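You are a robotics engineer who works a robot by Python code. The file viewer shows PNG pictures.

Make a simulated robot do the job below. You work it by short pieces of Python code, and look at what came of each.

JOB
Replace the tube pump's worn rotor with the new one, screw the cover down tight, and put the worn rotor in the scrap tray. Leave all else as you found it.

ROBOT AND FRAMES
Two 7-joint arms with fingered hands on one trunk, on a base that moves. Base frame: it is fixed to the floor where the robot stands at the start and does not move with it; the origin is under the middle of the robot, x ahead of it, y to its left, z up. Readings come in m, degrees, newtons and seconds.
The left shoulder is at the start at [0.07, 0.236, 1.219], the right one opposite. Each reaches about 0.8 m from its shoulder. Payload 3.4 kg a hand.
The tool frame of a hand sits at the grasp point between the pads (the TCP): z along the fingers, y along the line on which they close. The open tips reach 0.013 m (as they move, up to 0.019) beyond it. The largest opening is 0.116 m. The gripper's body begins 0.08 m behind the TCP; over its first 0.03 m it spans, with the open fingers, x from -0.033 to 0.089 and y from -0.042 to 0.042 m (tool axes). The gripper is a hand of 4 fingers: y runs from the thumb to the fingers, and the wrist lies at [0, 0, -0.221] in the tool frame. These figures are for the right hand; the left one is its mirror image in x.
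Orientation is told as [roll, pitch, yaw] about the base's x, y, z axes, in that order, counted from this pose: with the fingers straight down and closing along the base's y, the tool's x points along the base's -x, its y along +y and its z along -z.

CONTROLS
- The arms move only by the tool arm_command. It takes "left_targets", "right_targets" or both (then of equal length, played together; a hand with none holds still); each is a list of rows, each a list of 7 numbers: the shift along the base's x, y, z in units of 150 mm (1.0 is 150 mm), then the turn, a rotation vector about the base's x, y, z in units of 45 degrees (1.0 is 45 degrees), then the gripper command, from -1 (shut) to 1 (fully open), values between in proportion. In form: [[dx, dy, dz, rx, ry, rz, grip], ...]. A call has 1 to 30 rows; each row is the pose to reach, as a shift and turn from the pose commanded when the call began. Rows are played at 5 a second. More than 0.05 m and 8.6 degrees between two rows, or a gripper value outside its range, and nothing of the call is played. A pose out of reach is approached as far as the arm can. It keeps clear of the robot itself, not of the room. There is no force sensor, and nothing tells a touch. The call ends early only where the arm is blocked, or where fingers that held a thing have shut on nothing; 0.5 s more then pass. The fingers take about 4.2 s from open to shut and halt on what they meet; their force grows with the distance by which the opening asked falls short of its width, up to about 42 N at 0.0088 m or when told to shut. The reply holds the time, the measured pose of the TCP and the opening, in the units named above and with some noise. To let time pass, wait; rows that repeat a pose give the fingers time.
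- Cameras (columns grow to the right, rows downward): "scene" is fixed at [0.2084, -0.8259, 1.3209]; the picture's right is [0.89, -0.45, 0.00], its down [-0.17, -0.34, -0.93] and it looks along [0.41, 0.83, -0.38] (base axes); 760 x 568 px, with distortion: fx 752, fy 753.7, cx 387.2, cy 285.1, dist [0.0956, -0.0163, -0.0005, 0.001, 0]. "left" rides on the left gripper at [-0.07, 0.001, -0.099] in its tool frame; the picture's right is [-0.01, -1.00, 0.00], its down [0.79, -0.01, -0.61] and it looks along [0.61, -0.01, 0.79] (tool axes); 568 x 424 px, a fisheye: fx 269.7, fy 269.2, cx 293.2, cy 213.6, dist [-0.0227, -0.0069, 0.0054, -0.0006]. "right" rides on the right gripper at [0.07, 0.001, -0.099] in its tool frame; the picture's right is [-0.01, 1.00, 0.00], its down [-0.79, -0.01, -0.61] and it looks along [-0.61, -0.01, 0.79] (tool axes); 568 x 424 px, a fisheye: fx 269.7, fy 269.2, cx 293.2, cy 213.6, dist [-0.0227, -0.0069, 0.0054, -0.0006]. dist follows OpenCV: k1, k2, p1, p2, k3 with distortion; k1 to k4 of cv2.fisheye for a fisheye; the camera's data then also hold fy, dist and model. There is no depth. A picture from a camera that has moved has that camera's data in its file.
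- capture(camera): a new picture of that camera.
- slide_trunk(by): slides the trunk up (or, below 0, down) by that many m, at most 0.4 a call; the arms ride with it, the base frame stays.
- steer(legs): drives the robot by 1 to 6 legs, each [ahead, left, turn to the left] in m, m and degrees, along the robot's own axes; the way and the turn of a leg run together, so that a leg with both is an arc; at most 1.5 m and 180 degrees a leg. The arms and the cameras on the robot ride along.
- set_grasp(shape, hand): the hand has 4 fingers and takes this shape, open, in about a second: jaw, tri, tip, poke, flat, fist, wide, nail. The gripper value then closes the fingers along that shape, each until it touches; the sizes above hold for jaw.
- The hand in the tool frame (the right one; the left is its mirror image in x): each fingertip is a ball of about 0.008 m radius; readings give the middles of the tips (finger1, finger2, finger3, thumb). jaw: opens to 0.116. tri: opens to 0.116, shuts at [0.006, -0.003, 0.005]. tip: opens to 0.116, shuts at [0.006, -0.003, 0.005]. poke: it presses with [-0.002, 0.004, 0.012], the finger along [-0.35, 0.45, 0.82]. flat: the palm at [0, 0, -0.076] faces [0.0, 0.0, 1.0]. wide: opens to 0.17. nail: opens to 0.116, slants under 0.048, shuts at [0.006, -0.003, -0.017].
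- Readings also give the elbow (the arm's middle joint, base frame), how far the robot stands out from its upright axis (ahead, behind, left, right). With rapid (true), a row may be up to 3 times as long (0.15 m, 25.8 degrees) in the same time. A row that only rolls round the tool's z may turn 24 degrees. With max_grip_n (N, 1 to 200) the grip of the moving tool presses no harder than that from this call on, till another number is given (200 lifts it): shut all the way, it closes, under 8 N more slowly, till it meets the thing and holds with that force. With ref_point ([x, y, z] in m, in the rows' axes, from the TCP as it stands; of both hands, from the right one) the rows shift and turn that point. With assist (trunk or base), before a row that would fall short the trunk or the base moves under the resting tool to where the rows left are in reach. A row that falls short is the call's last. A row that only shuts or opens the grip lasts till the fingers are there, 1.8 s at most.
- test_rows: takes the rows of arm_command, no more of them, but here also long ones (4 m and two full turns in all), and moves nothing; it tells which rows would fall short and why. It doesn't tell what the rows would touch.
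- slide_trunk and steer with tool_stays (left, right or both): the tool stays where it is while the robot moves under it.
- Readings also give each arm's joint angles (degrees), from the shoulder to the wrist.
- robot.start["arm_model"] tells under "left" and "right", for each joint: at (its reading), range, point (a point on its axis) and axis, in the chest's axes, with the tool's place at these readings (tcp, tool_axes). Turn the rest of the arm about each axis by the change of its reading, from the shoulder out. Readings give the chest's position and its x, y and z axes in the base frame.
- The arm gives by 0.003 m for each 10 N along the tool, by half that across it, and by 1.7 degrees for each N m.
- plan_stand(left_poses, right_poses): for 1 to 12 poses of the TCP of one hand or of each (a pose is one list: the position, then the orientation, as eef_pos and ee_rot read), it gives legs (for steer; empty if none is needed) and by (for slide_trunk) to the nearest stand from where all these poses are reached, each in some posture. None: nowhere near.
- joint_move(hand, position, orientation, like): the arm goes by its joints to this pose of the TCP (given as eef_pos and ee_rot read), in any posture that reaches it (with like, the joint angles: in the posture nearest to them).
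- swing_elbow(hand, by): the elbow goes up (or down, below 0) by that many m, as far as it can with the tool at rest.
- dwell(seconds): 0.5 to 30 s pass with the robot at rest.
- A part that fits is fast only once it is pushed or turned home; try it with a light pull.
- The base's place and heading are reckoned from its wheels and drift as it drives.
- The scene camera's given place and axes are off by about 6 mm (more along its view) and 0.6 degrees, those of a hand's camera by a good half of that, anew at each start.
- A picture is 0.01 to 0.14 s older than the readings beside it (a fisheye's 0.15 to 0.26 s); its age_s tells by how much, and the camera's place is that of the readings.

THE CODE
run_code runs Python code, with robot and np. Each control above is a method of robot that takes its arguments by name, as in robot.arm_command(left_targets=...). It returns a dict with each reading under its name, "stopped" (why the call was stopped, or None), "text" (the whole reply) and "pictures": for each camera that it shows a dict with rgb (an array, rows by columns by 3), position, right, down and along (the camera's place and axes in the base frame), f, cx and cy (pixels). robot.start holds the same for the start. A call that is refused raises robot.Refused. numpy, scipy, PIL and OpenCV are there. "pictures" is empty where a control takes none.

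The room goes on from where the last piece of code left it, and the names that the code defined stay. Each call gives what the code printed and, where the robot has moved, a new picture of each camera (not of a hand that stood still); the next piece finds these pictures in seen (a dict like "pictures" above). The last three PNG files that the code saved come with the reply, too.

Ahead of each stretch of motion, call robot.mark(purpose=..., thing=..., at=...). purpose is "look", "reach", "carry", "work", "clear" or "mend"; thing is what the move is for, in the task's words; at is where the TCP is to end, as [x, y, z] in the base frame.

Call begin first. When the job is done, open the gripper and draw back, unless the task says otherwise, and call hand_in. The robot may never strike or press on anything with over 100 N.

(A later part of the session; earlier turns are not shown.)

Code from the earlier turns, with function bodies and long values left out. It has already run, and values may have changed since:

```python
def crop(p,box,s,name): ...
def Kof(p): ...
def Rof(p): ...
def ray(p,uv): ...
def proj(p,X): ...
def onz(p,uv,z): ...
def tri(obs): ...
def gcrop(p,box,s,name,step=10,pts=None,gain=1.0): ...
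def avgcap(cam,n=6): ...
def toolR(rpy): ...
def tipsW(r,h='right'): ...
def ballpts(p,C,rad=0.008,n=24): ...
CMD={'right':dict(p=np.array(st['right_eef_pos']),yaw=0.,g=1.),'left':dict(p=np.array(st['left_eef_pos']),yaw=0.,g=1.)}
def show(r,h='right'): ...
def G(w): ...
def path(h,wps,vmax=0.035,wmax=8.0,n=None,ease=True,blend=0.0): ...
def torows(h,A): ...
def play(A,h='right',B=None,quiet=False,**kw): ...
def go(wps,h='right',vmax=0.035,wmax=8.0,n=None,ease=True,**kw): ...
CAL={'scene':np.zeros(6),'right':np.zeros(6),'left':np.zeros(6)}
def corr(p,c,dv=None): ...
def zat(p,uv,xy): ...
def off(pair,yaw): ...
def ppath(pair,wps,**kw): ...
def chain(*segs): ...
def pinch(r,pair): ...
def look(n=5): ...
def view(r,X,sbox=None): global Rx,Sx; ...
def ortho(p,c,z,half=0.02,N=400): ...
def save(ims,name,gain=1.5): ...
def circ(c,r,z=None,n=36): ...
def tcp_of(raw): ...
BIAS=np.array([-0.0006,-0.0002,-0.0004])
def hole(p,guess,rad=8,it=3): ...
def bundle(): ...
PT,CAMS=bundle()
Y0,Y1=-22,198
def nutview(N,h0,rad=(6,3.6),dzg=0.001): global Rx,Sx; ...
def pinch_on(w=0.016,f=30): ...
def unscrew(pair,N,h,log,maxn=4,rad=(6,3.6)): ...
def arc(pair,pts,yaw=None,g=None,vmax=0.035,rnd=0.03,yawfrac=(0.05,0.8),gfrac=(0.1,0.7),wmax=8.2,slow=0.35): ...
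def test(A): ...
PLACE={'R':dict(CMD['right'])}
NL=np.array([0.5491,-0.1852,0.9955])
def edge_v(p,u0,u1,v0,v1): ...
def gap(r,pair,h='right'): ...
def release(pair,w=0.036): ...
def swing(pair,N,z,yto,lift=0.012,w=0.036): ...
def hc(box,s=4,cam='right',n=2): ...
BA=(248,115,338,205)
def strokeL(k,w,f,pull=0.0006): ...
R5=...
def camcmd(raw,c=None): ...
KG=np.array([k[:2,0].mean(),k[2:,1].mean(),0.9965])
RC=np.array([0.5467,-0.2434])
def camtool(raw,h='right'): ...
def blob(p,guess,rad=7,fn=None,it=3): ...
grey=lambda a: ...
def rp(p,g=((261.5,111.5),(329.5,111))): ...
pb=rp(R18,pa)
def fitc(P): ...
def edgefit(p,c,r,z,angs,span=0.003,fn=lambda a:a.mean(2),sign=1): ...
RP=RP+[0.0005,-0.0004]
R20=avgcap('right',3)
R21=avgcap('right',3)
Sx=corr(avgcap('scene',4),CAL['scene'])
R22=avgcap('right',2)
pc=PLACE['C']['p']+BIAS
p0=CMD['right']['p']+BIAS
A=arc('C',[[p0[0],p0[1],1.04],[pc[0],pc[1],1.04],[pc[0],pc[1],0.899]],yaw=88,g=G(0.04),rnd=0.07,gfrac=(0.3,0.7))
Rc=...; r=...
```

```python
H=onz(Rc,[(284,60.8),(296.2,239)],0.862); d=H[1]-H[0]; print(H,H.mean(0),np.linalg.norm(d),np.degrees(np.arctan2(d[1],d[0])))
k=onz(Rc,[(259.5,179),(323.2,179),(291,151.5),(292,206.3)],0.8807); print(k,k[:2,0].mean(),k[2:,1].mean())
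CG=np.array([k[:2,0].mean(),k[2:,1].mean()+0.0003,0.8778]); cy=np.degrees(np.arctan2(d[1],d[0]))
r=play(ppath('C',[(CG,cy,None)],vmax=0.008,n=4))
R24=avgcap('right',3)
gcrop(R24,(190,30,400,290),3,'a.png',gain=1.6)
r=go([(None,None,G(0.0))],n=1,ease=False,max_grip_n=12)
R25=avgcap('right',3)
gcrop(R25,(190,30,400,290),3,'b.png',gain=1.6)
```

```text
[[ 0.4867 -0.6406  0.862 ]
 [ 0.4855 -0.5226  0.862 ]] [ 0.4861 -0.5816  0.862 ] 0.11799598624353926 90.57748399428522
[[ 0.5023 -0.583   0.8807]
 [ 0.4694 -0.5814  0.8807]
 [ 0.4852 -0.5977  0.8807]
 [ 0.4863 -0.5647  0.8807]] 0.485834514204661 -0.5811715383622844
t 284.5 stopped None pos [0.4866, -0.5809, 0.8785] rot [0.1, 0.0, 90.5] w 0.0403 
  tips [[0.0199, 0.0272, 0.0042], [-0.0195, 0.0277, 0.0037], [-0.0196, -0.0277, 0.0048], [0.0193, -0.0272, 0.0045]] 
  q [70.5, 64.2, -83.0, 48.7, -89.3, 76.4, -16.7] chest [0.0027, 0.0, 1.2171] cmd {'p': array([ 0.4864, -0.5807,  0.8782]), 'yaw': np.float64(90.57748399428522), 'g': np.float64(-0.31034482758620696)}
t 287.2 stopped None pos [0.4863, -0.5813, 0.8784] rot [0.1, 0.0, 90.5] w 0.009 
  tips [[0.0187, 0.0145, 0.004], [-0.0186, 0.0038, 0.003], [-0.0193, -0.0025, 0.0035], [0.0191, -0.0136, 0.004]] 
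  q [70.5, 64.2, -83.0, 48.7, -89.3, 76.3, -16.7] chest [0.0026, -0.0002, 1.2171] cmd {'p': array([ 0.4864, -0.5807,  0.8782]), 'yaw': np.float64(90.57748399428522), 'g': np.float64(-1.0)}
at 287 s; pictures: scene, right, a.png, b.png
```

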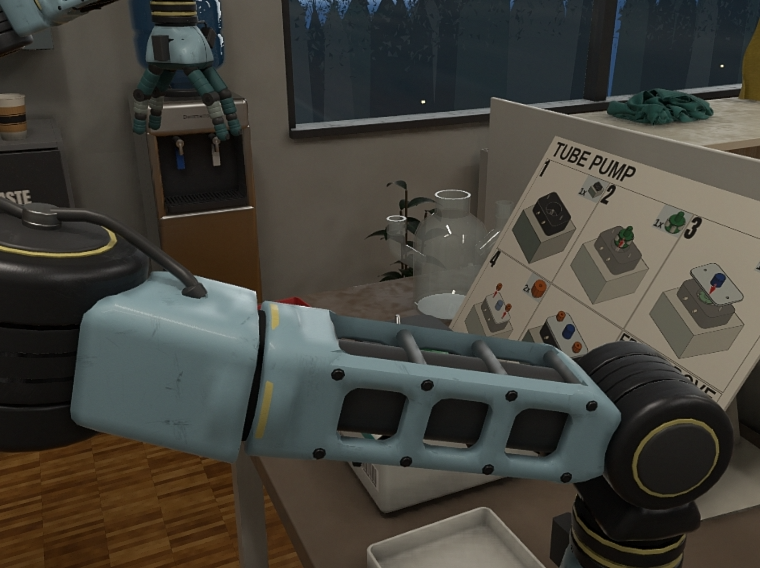

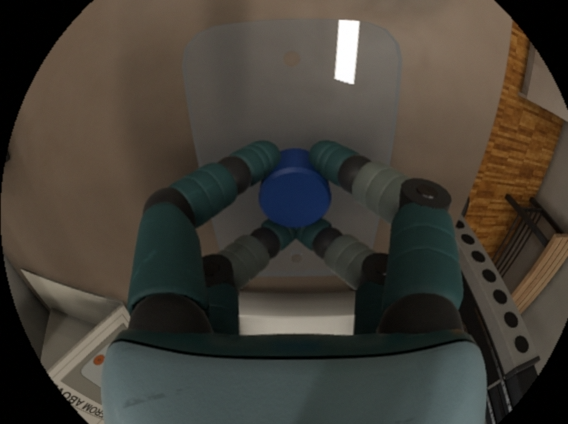

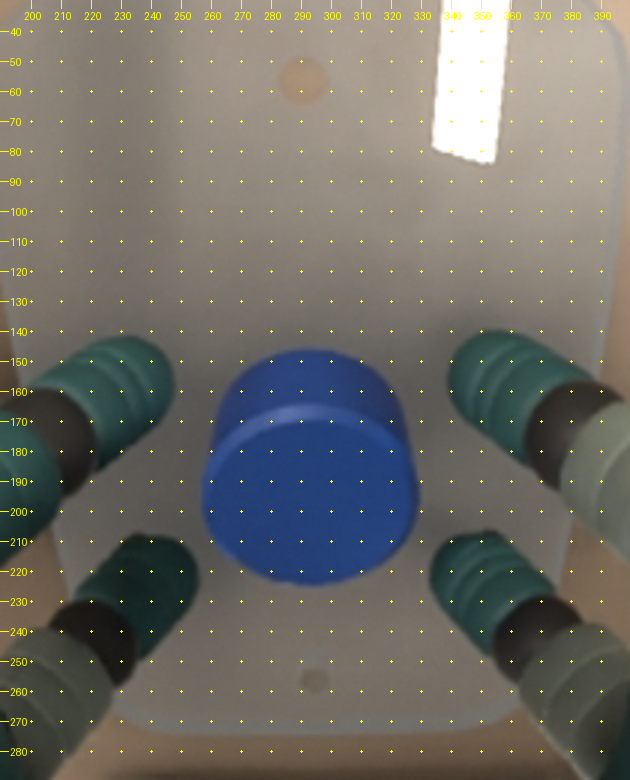

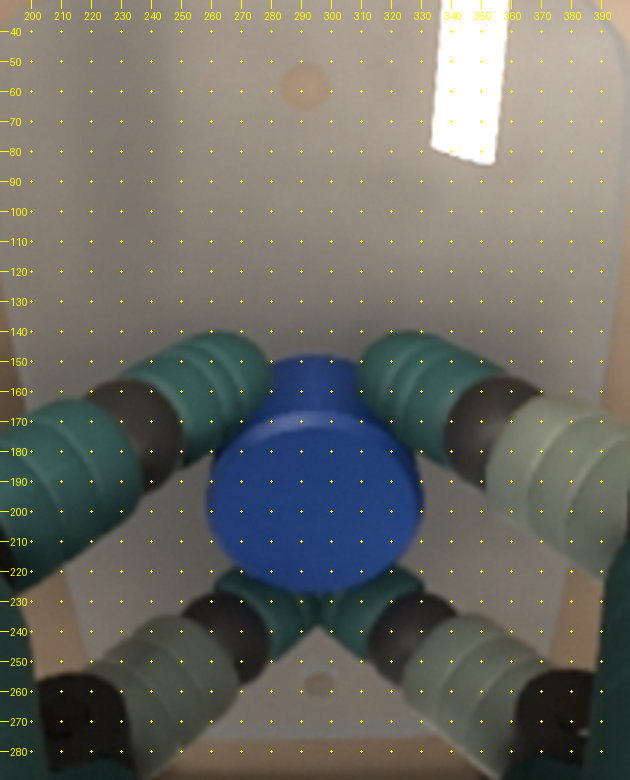

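```python
blue=lambda a:np.clip(a[...,2]-a[...,1]*1.25,0,15)
def knobc(p):
    m=blue(np.asarray(p['rgb'],float))[175:240,250:340]>7; Y,X=np.nonzero(m); return np.array([X.mean()+250,Y.max()+175,m.sum()])
k0=knobc(R25)
robot.mark(purpose='carry',thing='the cover, onto the studs',at=[KG[0],KG[1],0.9955])
r=play(ppath('C',[(CG+[0,0,0.014],None,None)],vmax=0.005,ease=False))
R26=avgcap('right',2); k1=knobc(R26); print(k0,k1)
gcrop(R26,(190,30,400,290),3,'c.png',gain=1.6)
assert abs(k1[1]-k0[1])<=3
KP=np.array([0.5467,-0.2425])
A=arc('C',[[CG[0],CG[1],1.038],[KP[0],KP[1],1.038],[KP[0],KP[1],1.021]],yaw=88,rnd=0.07,vmax=0.03)
if test(A):
    r=play(A); R27=avgcap('right',5); Rc=camcmd(R27); Sx=corr(avgcap('scene',5),CAL['scene']); print(knobc(R27))
    gcrop(Rc,(220,20,370,290),5,'b.png',gain=1.6)
    gcrop(Sx,(345,275,510,400),8,'a.png',gain=1.5)
```

```text
t 288.4 stopped None pos [0.4861, -0.5812, 0.8922] rot [0.1, 0.0, 90.5] w 0.0083 
  tips [[0.0187, 0.0145, 0.004], [-0.0191, 0.0035, 0.0044], [-0.0193, -0.0025, 0.0035], [0.0191, -0.0136, 0.004]] 
  q [71.8, 65.5, -82.7, 50.6, -89.9, 78.0, -15.9] chest [0.0027, -0.0003, 1.2171] cmd {'p': array([ 0.4864, -0.5807,  0.8922]), 'yaw': np.float64(90.57748399428522), 'g': np.float64(-1.0)}
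[ 294.3828  227.     3195.    ] [ 294.0812  226.     3127.    ]
24 every row is in reach
t 294.6 stopped None pos [0.5454, -0.2425, 1.0215] rot [0.2, -0.2, 88.1] w 0.0081 
  tips [[0.019, 0.0126, 0.0038], [-0.0185, 0.0043, 0.0032], [-0.0183, -0.0034, 0.0048], [0.0188, -0.0129, 0.0035]] 
  q [85.6, 43.6, -78.9, 81.8, -94.3, 97.4, 39.6] chest [0.0034, 0.0004, 1.2184] cmd {'p': array([ 0.5473, -0.2423,  1.0214]), 'yaw': np.float64(88.0), 'g': np.float64(-1.0)}
[ 293.4429  227.     3168.    ]
at 295 s; pictures: scene, right, c.png, b.png, a.png
```

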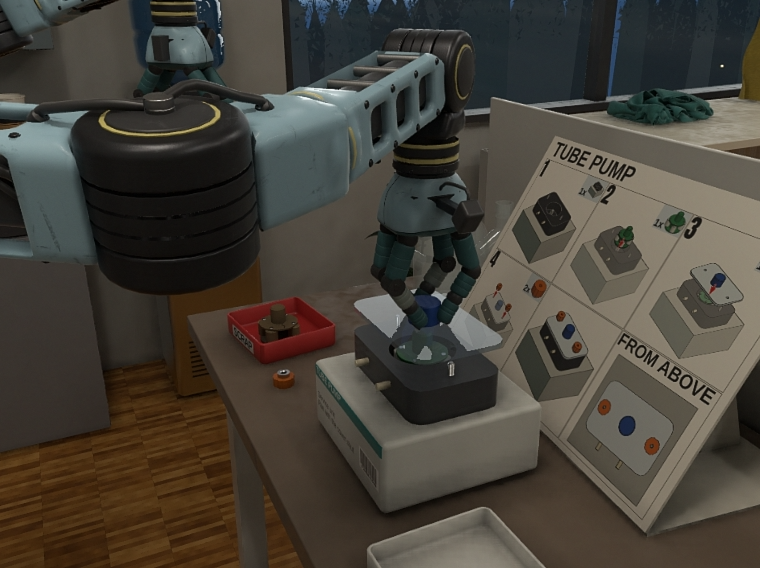

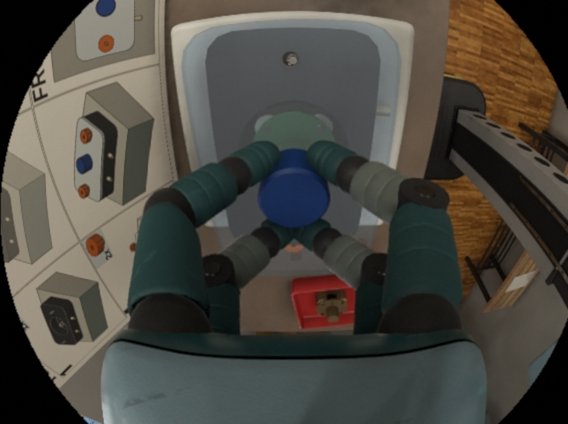

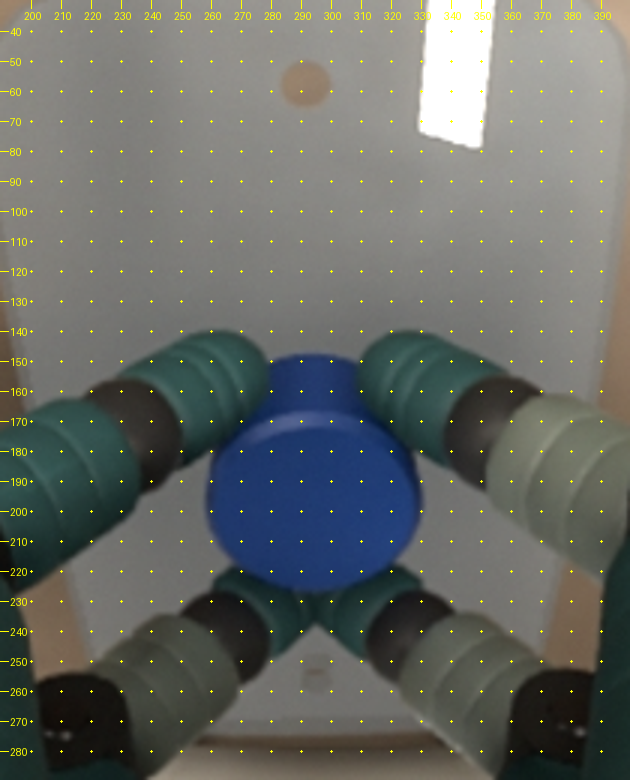

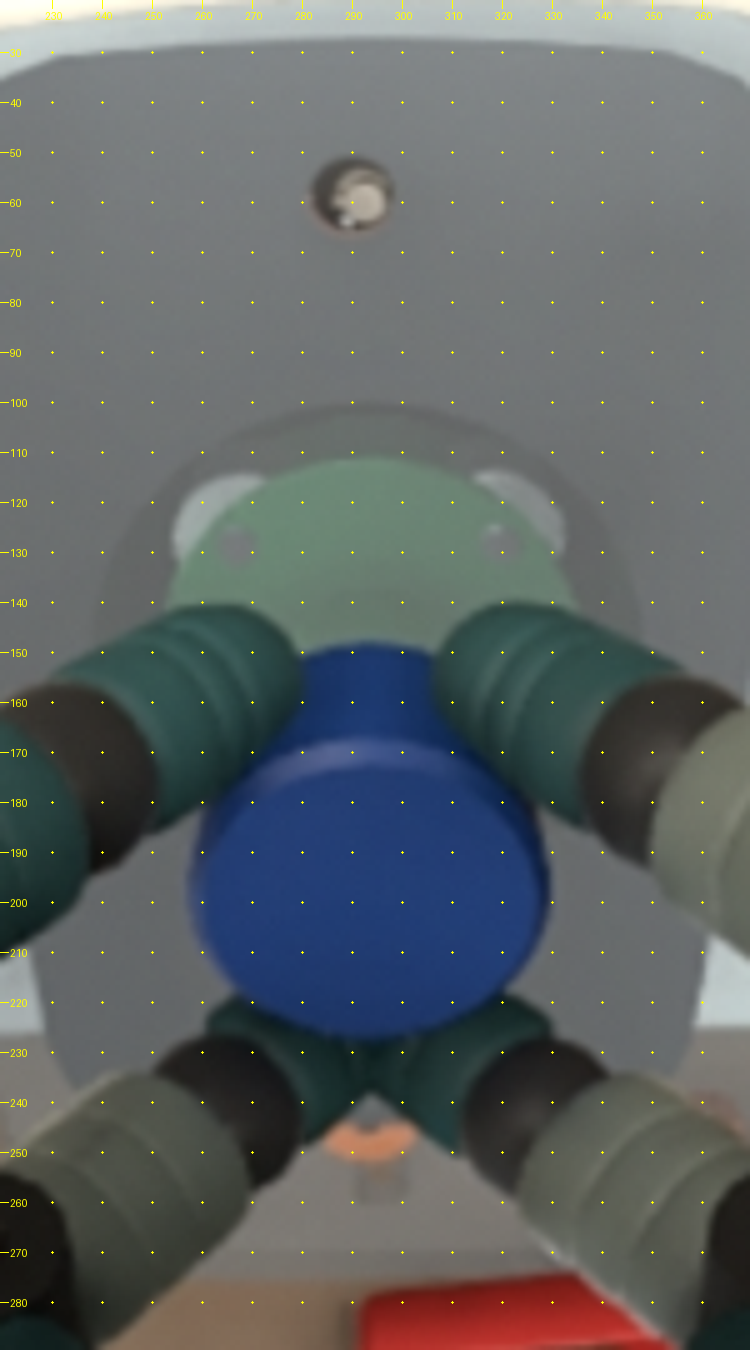

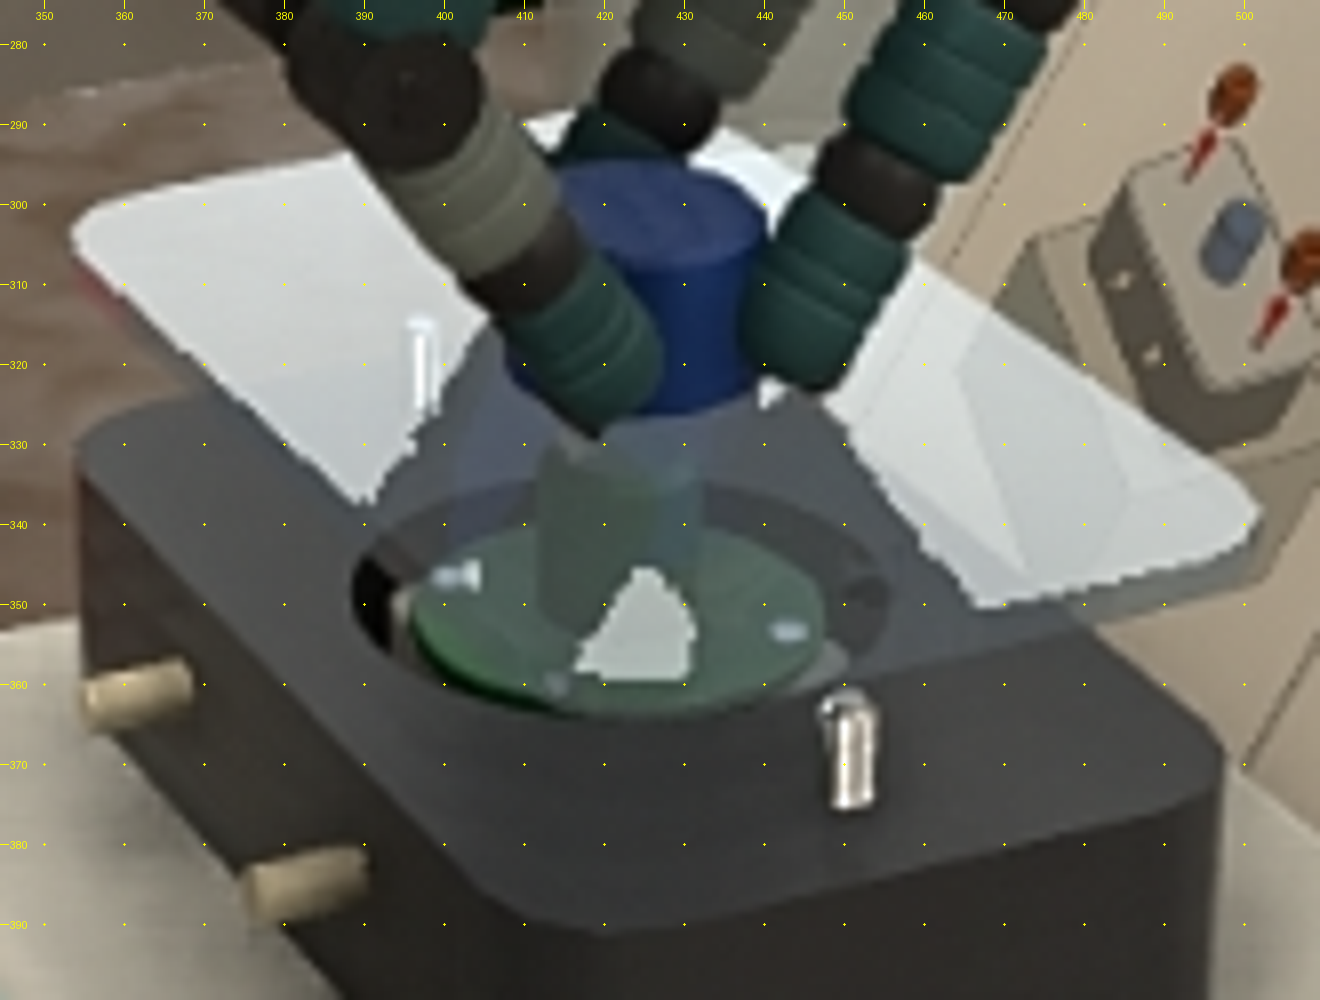

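```python
zc=1.0065
Hn=onz(Rc,(290.1,58),zc);Hf=onz(Rc,(295.7,258),zc); Sn=onz(Rc,(292.3,60),0.9885)
E=edgefit(Rc,RC,0.0333,0.976,np.arange(-160,-19,7),span=0.002); cc,rr=fitc(E)
pp=onz(Rc,[(267,128.5),(320,128.2)],0.9728)
print(Hn,Hf,np.linalg.norm(Hf-Hn),np.degrees(np.arctan2(*(Hf-Hn)[1::-1])),'\n',Sn,cc,rr,np.degrees(np.arctan2(*(cc-Sn[:2])[::-1])),pp.mean(0))
# pump's axis from the head's near edge, as in the picture taken before the cover came off
def nearedge(p,z,us,v0,v1,sign):
    a=np.asarray(p['rgb'],float).mean(2); P=[]
    for u in us:
        g=sign*np.gradient(a[v0:v1,u-1:u+2].mean(1)); i=np.argmax(g[1:-1])+1; P.append((u,v0+i+0.5*(g[i-1]-g[i+1])/(g[i-1]-2*g[i]+g[i+1])))
    X=onz(p,P,z); f=np.polyfit(X[:,0],X[:,1],1); return np.degrees(np.arctan(f[0])),np.polyval(f,0.543)
print('head edge',nearedge(Rc,0.976,range(245,340,5),24,36,-1),'before',nearedge(camcmd(R5,dict(p=np.array([0.5471,-0.2426,1.0204]),yaw=88)),0.9798,range(245,340,5),22,36,-1),'cover edge',nearedge(Rc,zc,range(245,340,5),15,25,-1))
print('knob z',zat(Sx,(424.3,300.5),PT['knob'][:2]),proj(Sx,PT['knob']+[0,0,0.027]))
```

```text
[ 0.545  -0.303   1.0065] [ 0.5476 -0.1866  1.0065] 0.11646794814465294 88.75113719114609 
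 [ 0.5442 -0.3007  0.9885] [ 0.5465 -0.2435] 0.03334072404276329 87.72365367309924 [ 0.5455 -0.2589  0.9728]
head edge (np.float64(-2.2285430025051634), np.float64(-0.3182335661567541)) before (np.float64(-2.202363106796577), np.float64(-0.31810524931048084)) cover edge (np.float64(-1.2240290085652705), np.float64(-0.3207644420356187))
knob z 1.0271915871704695 [422.7195 300.8526]
at 295 s; pictures: none, as the robot has not moved
```

```python
KP=KP+[0,0.0022]
r=play(ppath('C',[([KP[0],KP[1],1.0095],87.0,None)],vmax=0.004,ease=False))
R28=avgcap('right',4); Rc=camcmd(R28); Sx=corr(avgcap('scene',4),CAL['scene']); print(knobc(R28))
gcrop(Rc,(260,12,325,85),12,'b.png',gain=1.6,step=5)
gcrop(Sx,(345,275,510,400),8,'a.png',gain=1.5)
print('head edge',nearedge(Rc,0.976,range(245,340,5),25,36,-1),'cover edge',nearedge(Rc,0.995,range(245,340,5),15,26,-1))
```

```text
t 295.8 stopped None pos [0.5467, -0.2404, 1.0085] rot [0.3, -0.1, 87.2] w 0.0081 
  tips [[0.019, 0.0126, 0.0038], [-0.0185, 0.0043, 0.0032], [-0.0183, -0.0034, 0.0048], [0.0188, -0.0129, 0.0035]] 
  q [84.4, 43.5, -79.4, 82.1, -94.9, 96.2, 40.8] chest [0.0034, 0.0005, 1.2184] cmd {'p': array([ 0.5473, -0.2401,  1.0099]), 'yaw': np.float64(87.0), 'g': np.float64(-1.0)}
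[ 293.332  227.    3184.   ]
head edge (np.float64(-11.284958501152147), np.float64(-0.3156563155293638)) cover edge (np.float64(-1.6804394112523904), np.float64(-0.31655899104181806))
at 296 s; pictures: scene, right, b.png, a.png
```

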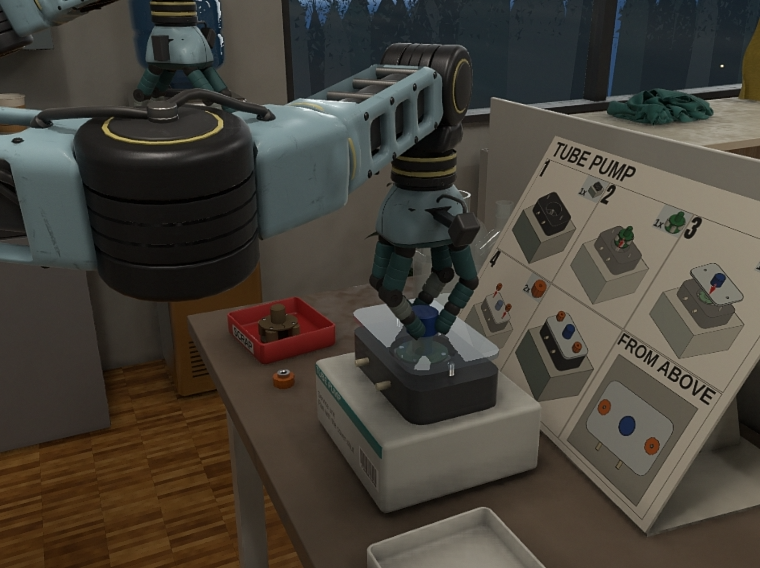

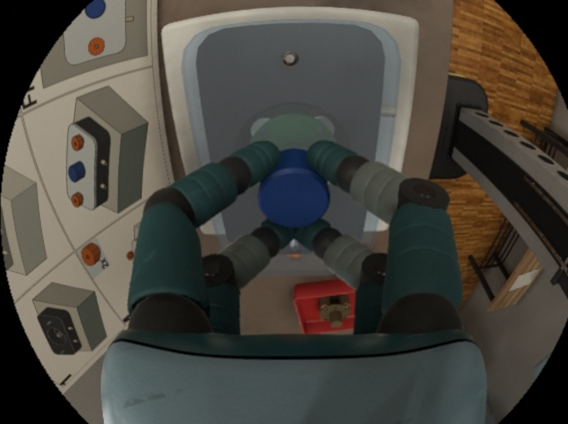

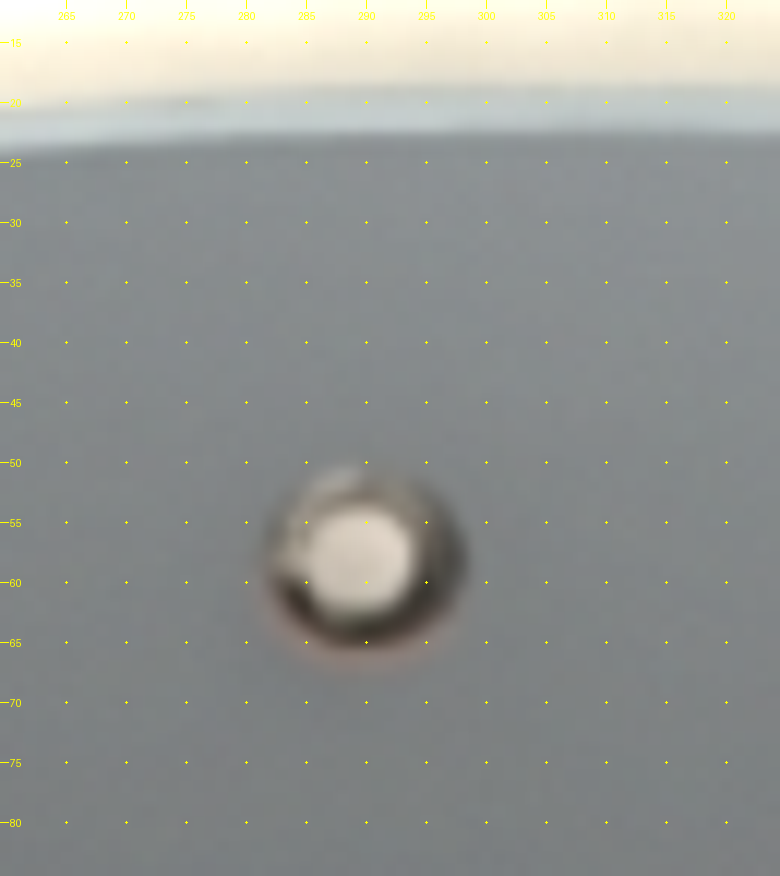

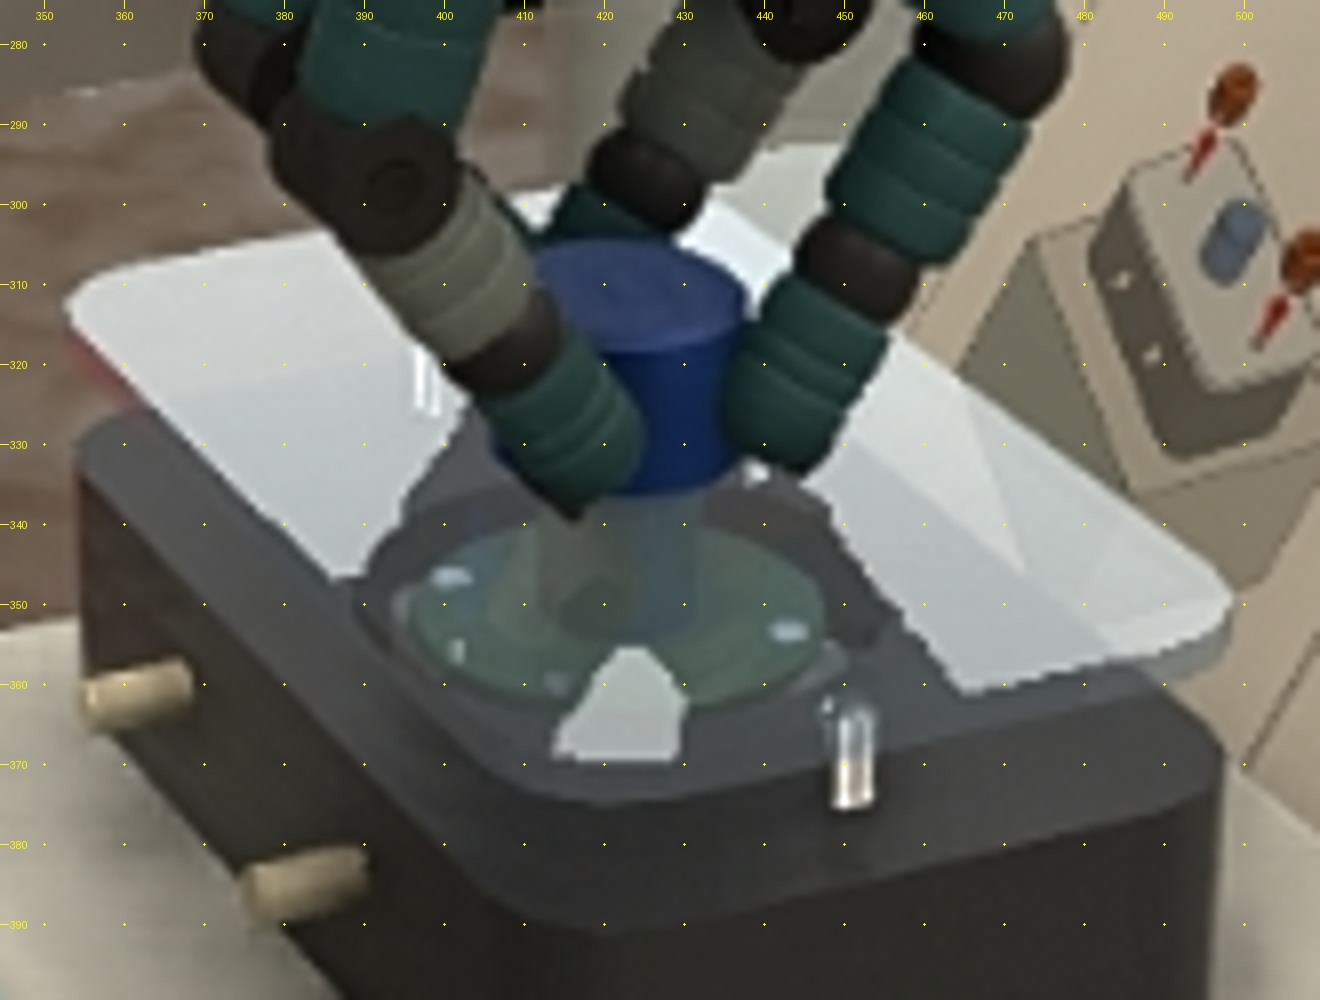

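```python
KP=KP+[0.0005,0]
r=play(chain(('C',[([KP[0],KP[1],1.008],86.7,None)],dict(n=1,ease=False)),('C',[([KP[0],KP[1],0.9945],None,None)],dict(vmax=0.002,ease=False))))
R29=avgcap('right',4); Sx=corr(avgcap('scene',4),CAL['scene']); print(knobc(R29))
gcrop(R29,(190,10,400,290),3,'b.png',gain=1.6)
gcrop(Sx,(345,290,510,430),7,'a.png',gain=1.4)
```

```text
t 298.0 stopped None pos [0.547, -0.2401, 0.9951] rot [0.3, 0.0, 86.7] w 0.0081 
  tips [[0.019, 0.0126, 0.0038], [-0.0185, 0.0043, 0.0032], [-0.0183, -0.0034, 0.0048], [0.0188, -0.0129, 0.0035]] 
  q [83.1, 43.4, -79.9, 81.9, -95.6, 94.6, 41.2] chest [0.0034, 0.0005, 1.2184] cmd {'p': array([ 0.5478, -0.2401,  0.9949]), 'yaw': np.float64(86.7), 'g': np.float64(-1.0)}
[ 293.2787  227.     3176.    ]
at 298 s; pictures: scene, right, b.png, a.png
```

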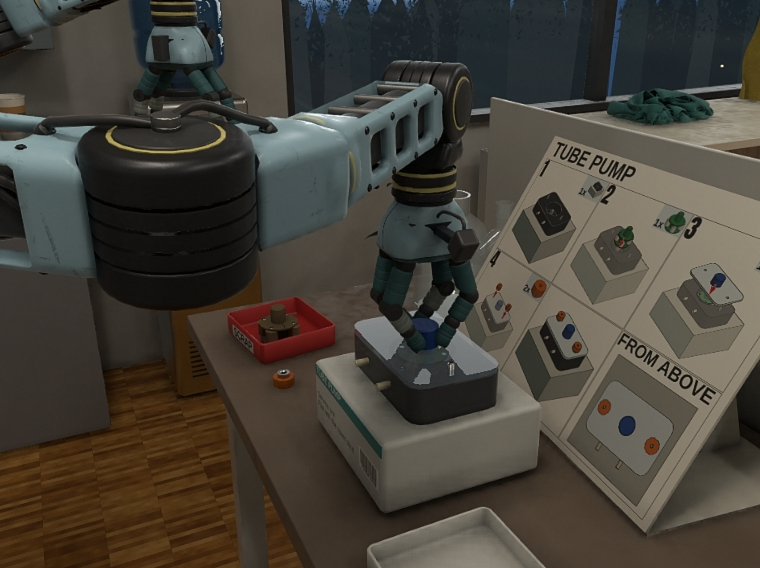

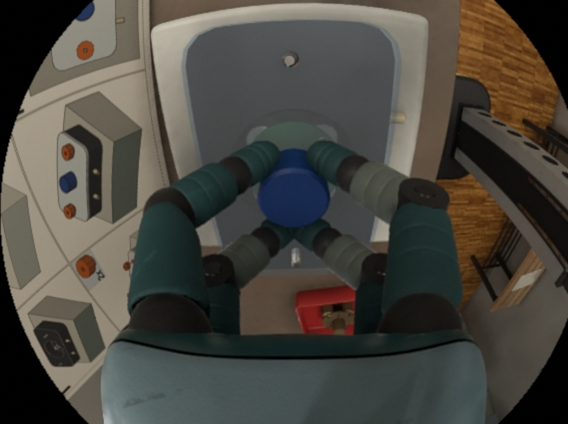

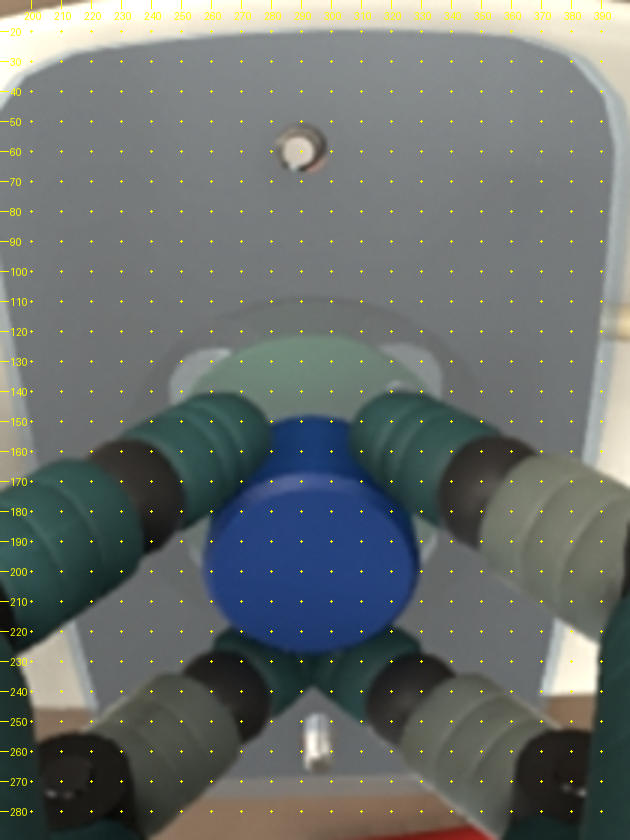

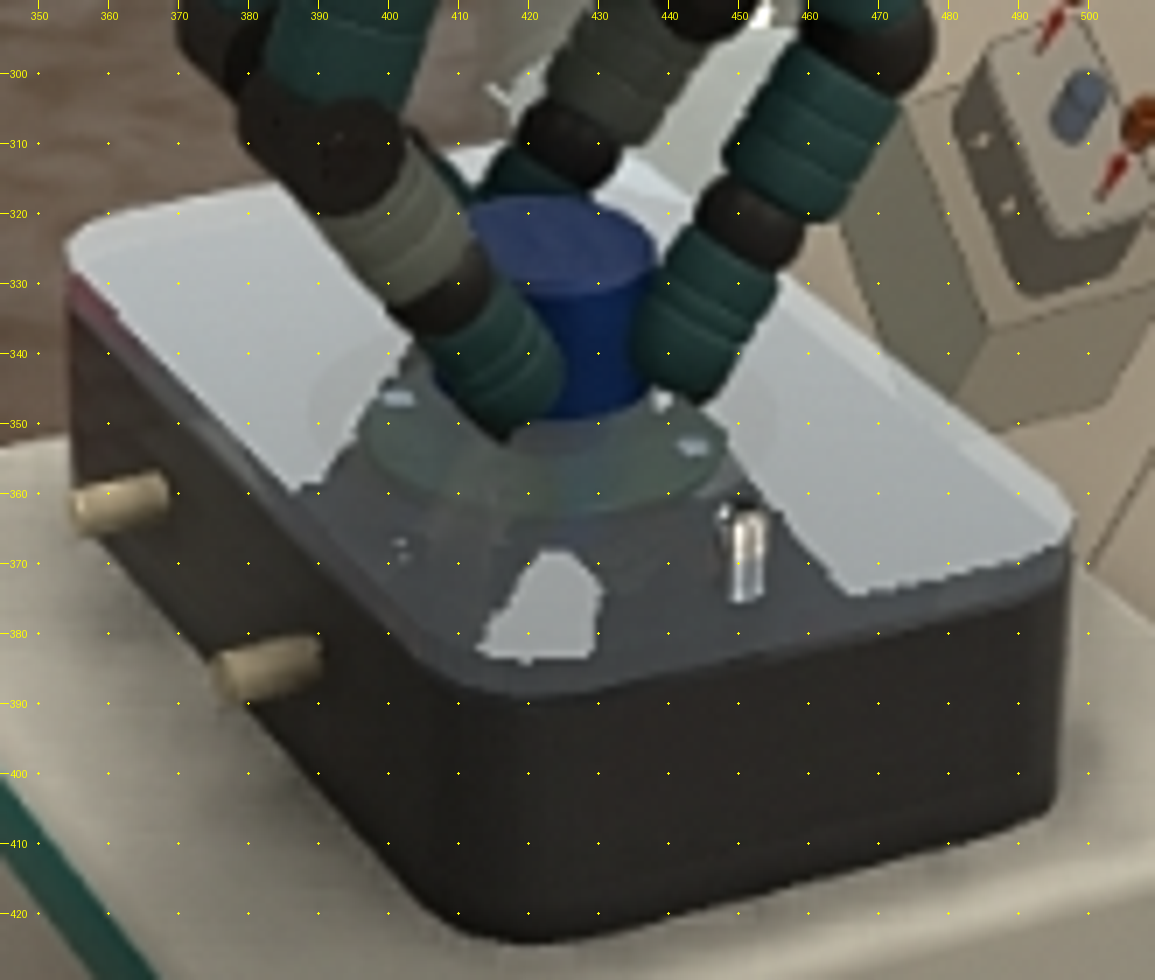

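```python
r=play(ppath('C',[([KP[0],KP[1],0.9932],None,None)],n=1,ease=False),quiet=True)
robot.mark(purpose='clear',thing='the cover',at=list(CMD['right']['p']))
r=release('A',0.038); show(r); assert gap(r,'B')[0]>0.03
pl=PLACE['L']['p']+off('A',182)+BIAS
robot.mark(purpose='reach',thing='the upright thumb nut',at=list(PLACE['L']['p']))
p0=CMD['right']['p']+off('A',CMD['right']['yaw'])+BIAS
A=arc('A',[[p0[0],p0[1],1.04],[pl[0],pl[1],1.04],[pl[0],pl[1],0.893]],yaw=182,rnd=0.05,yawfrac=(0.2,0.7))
if test(A):
    r=play(A); R30=avgcap('right',3); Rc=camcmd(R30); Sx=corr(avgcap('scene',5),CAL['scene']); S11=Sx
    hh=hole(R30,proj(Rc,np.r_[pl[:2],0.8738]),10); print(hh,onz(Rc,hh,0.8738),pl)
    gcrop(Sx,(345,290,510,430),7,'a.png',gain=1.4)
```

```text
opened (np.float64(0.0393), np.float64(0.004))
t 300.2 stopped None pos [0.547, -0.2396, 0.9932] rot [0.4, 0.0, 86.6] w 0.0402 
  tips [[0.0195, 0.027, 0.0042], [-0.0189, 0.027, 0.0034], [-0.019, -0.0279, 0.0044], [0.0199, -0.0283, 0.0039]] 
  q [82.9, 43.3, -79.9, 81.8, -95.7, 94.4, 41.1] chest [0.0032, 0.0006, 1.2184] cmd {'p': array([ 0.5478, -0.2401,  0.9936]), 'yaw': np.float64(86.7), 'g': np.float64(-0.3448275862068966)}
24 every row is in reach
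t 305.6 stopped None pos [0.5349, -0.0692, 0.8941] rot [0.2, -0.4, -177.8] w 0.0396 
  tips [[0.0195, 0.027, 0.0042], [-0.0189, 0.027, 0.0034], [-0.0183, -0.0265, 0.0049], [0.0199, -0.0283, 0.0039]] 
  q [76.3, 18.3, -88.0, 71.3, -101.5, 83.9, -38.7] chest [0.0031, 0.0015, 1.2189] cmd {'p': array([ 0.5366, -0.0705,  0.8934]), 'yaw': np.float64(182.0), 'g': np.float64(-0.3448275862068966)}
[296.2489 143.7524] [ 0.5544 -0.0719  0.8738] [ 0.555  -0.07    0.8745]
at 306 s; pictures: scene, right, a.png
```

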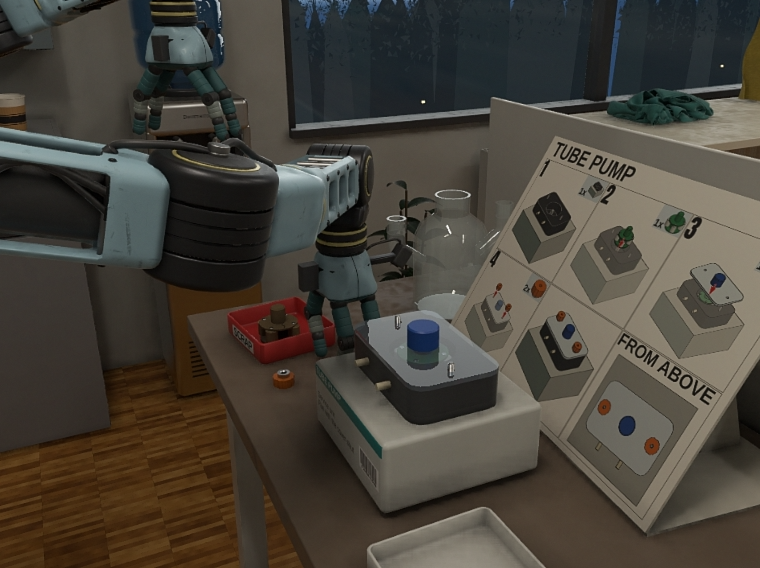

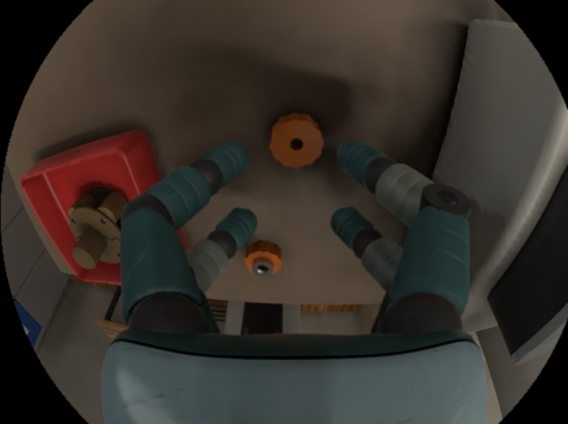

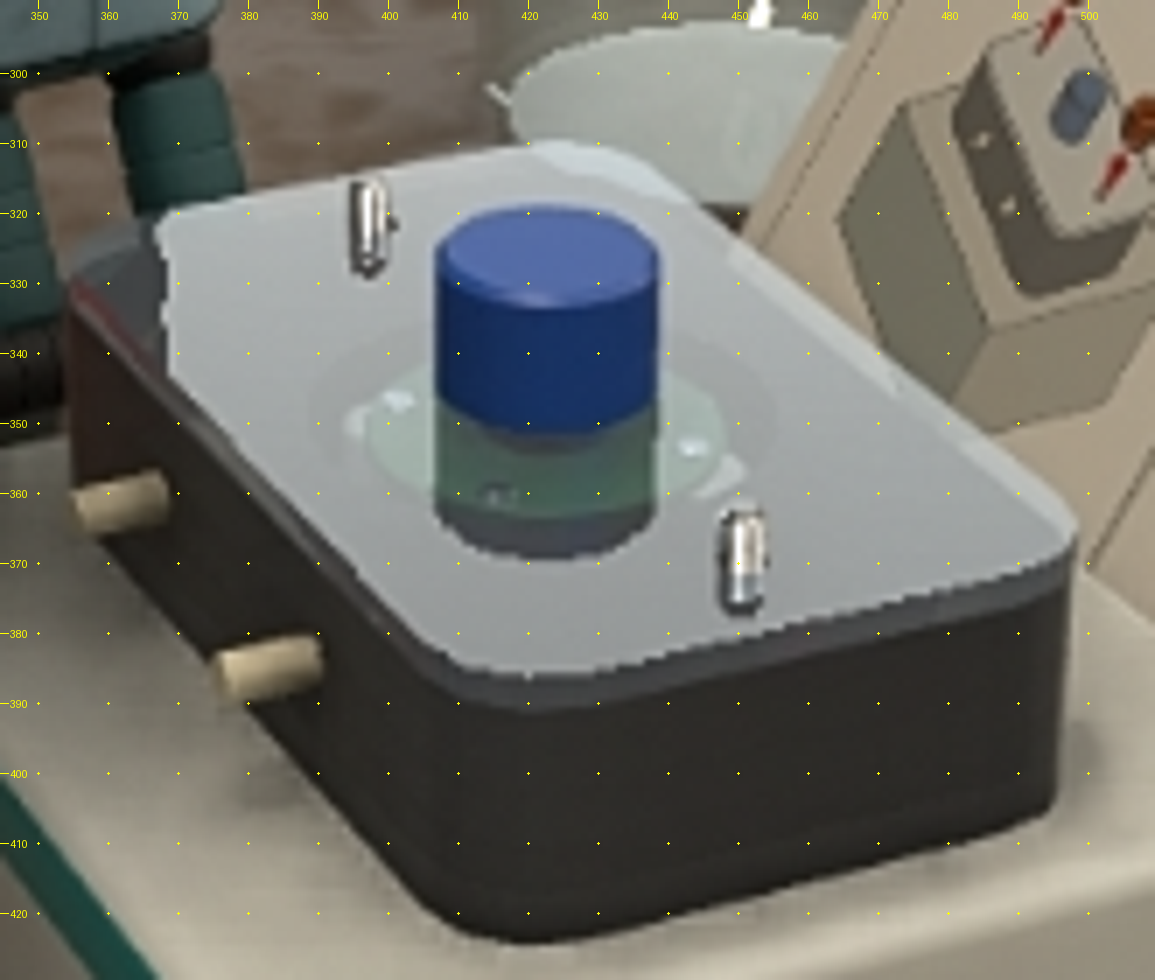

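```python
pl=np.array([0.5547,-0.0712,0.8745])
r=play(ppath('A',[(pl,None,None)],vmax=0.007,n=4))
a=hc(BA); hh=hole(avgcap('right',1),(294,161),11); print(hh)
assert abs(hh[1]-161)<3.5 and abs(hh[0]-293.5)<4
r=pinch_on(0.017,12); show(r); b=hc(BA); h1=hole(avgcap('right',1),(294,161),11)
robot.mark(purpose='carry',thing='thumb nut, onto the far stud',at=list(NL+[0,0,0.004]-off('A',Y1)))
r=play(ppath('A',[(pl+[0,0,0.016],None,None)],vmax=0.008,ease=False),quiet=True); h2=hole(avgcap('right',1),h1,11); print(h1,h2); c=hc(BA)
save([a,b,c],'c.png',1.7)
assert np.abs(h2-h1).max()<2
A=arc('A',[[pl[0],pl[1],1.035],[NL[0],NL[1],1.035],[NL[0],NL[1],1.011]],yaw=Y1,rnd=0.03,yawfrac=(0.4,0.9),vmax=0.03)
if test(A):
    r=play(A); R31=avgcap('right',4); Rc=camcmd(R31); Sx=corr(avgcap('scene',5),CAL['scene']); print(hole(R31,h2,11))
    gcrop(Sx,(367,275,427,335),14,'a.png',gain=2)
    gcrop(R31,(220,30,520,260),4,'b.png',gain=1.6,step=20)
```

```text
t 306.9 stopped None pos [0.534, -0.0702, 0.8755] rot [0.2, -0.4, -177.8] w 0.0396 
  tips [[0.0195, 0.027, 0.0042], [-0.0189, 0.027, 0.0034], [-0.0183, -0.0265, 0.0049], [0.0199, -0.0283, 0.0039]] 
  q [74.7, 17.8, -88.9, 69.9, -102.5, 81.9, -39.3] chest [0.0032, 0.0015, 1.2189] cmd {'p': array([ 0.5363, -0.0717,  0.8749]), 'yaw': np.float64(182.0), 'g': np.float64(-0.3448275862068966)}
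[293.4886 159.1625]
t 308.5 stopped None pos [0.5341, -0.0701, 0.8755] rot [0.2, -0.4, -177.8] w 0.0183 
  tips [[0.0186, 0.0178, 0.0039], [-0.0185, 0.0063, 0.0014], [-0.0195, -0.0064, 0.001], [0.0191, -0.017, 0.0045]] 
  q [74.7, 17.8, -88.9, 69.9, -102.5, 81.9, -39.3] chest [0.0032, 0.0015, 1.2189] cmd {'p': array([ 0.5363, -0.0717,  0.8749]), 'yaw': np.float64(182.0), 'g': np.float64(-0.7068965517241379)}
[294.8094 161.9507] [294.5143 161.3275]
14 every row is in reach
t 313.1 stopped None pos [0.5307, -0.1903, 1.0124] rot [-0.2, 0.0, -161.8] w 0.0176 
  tips [[0.0194, 0.0182, 0.0046], [-0.0192, 0.012, 0.0029], [-0.019, -0.0101, 0.0028], [0.0184, -0.0175, 0.0046]] 
  q [85.4, 40.0, -80.8, 86.9, -93.9, 95.8, -61.8] chest [0.0042, 0.0013, 1.2182] cmd {'p': array([ 0.5316, -0.1909,  1.0114]), 'yaw': np.float64(198.0), 'g': np.float64(-0.7068965517241379)}
[293.6839 160.8951]
at 313 s; pictures: scene, right, c.png, a.png, b.png
```

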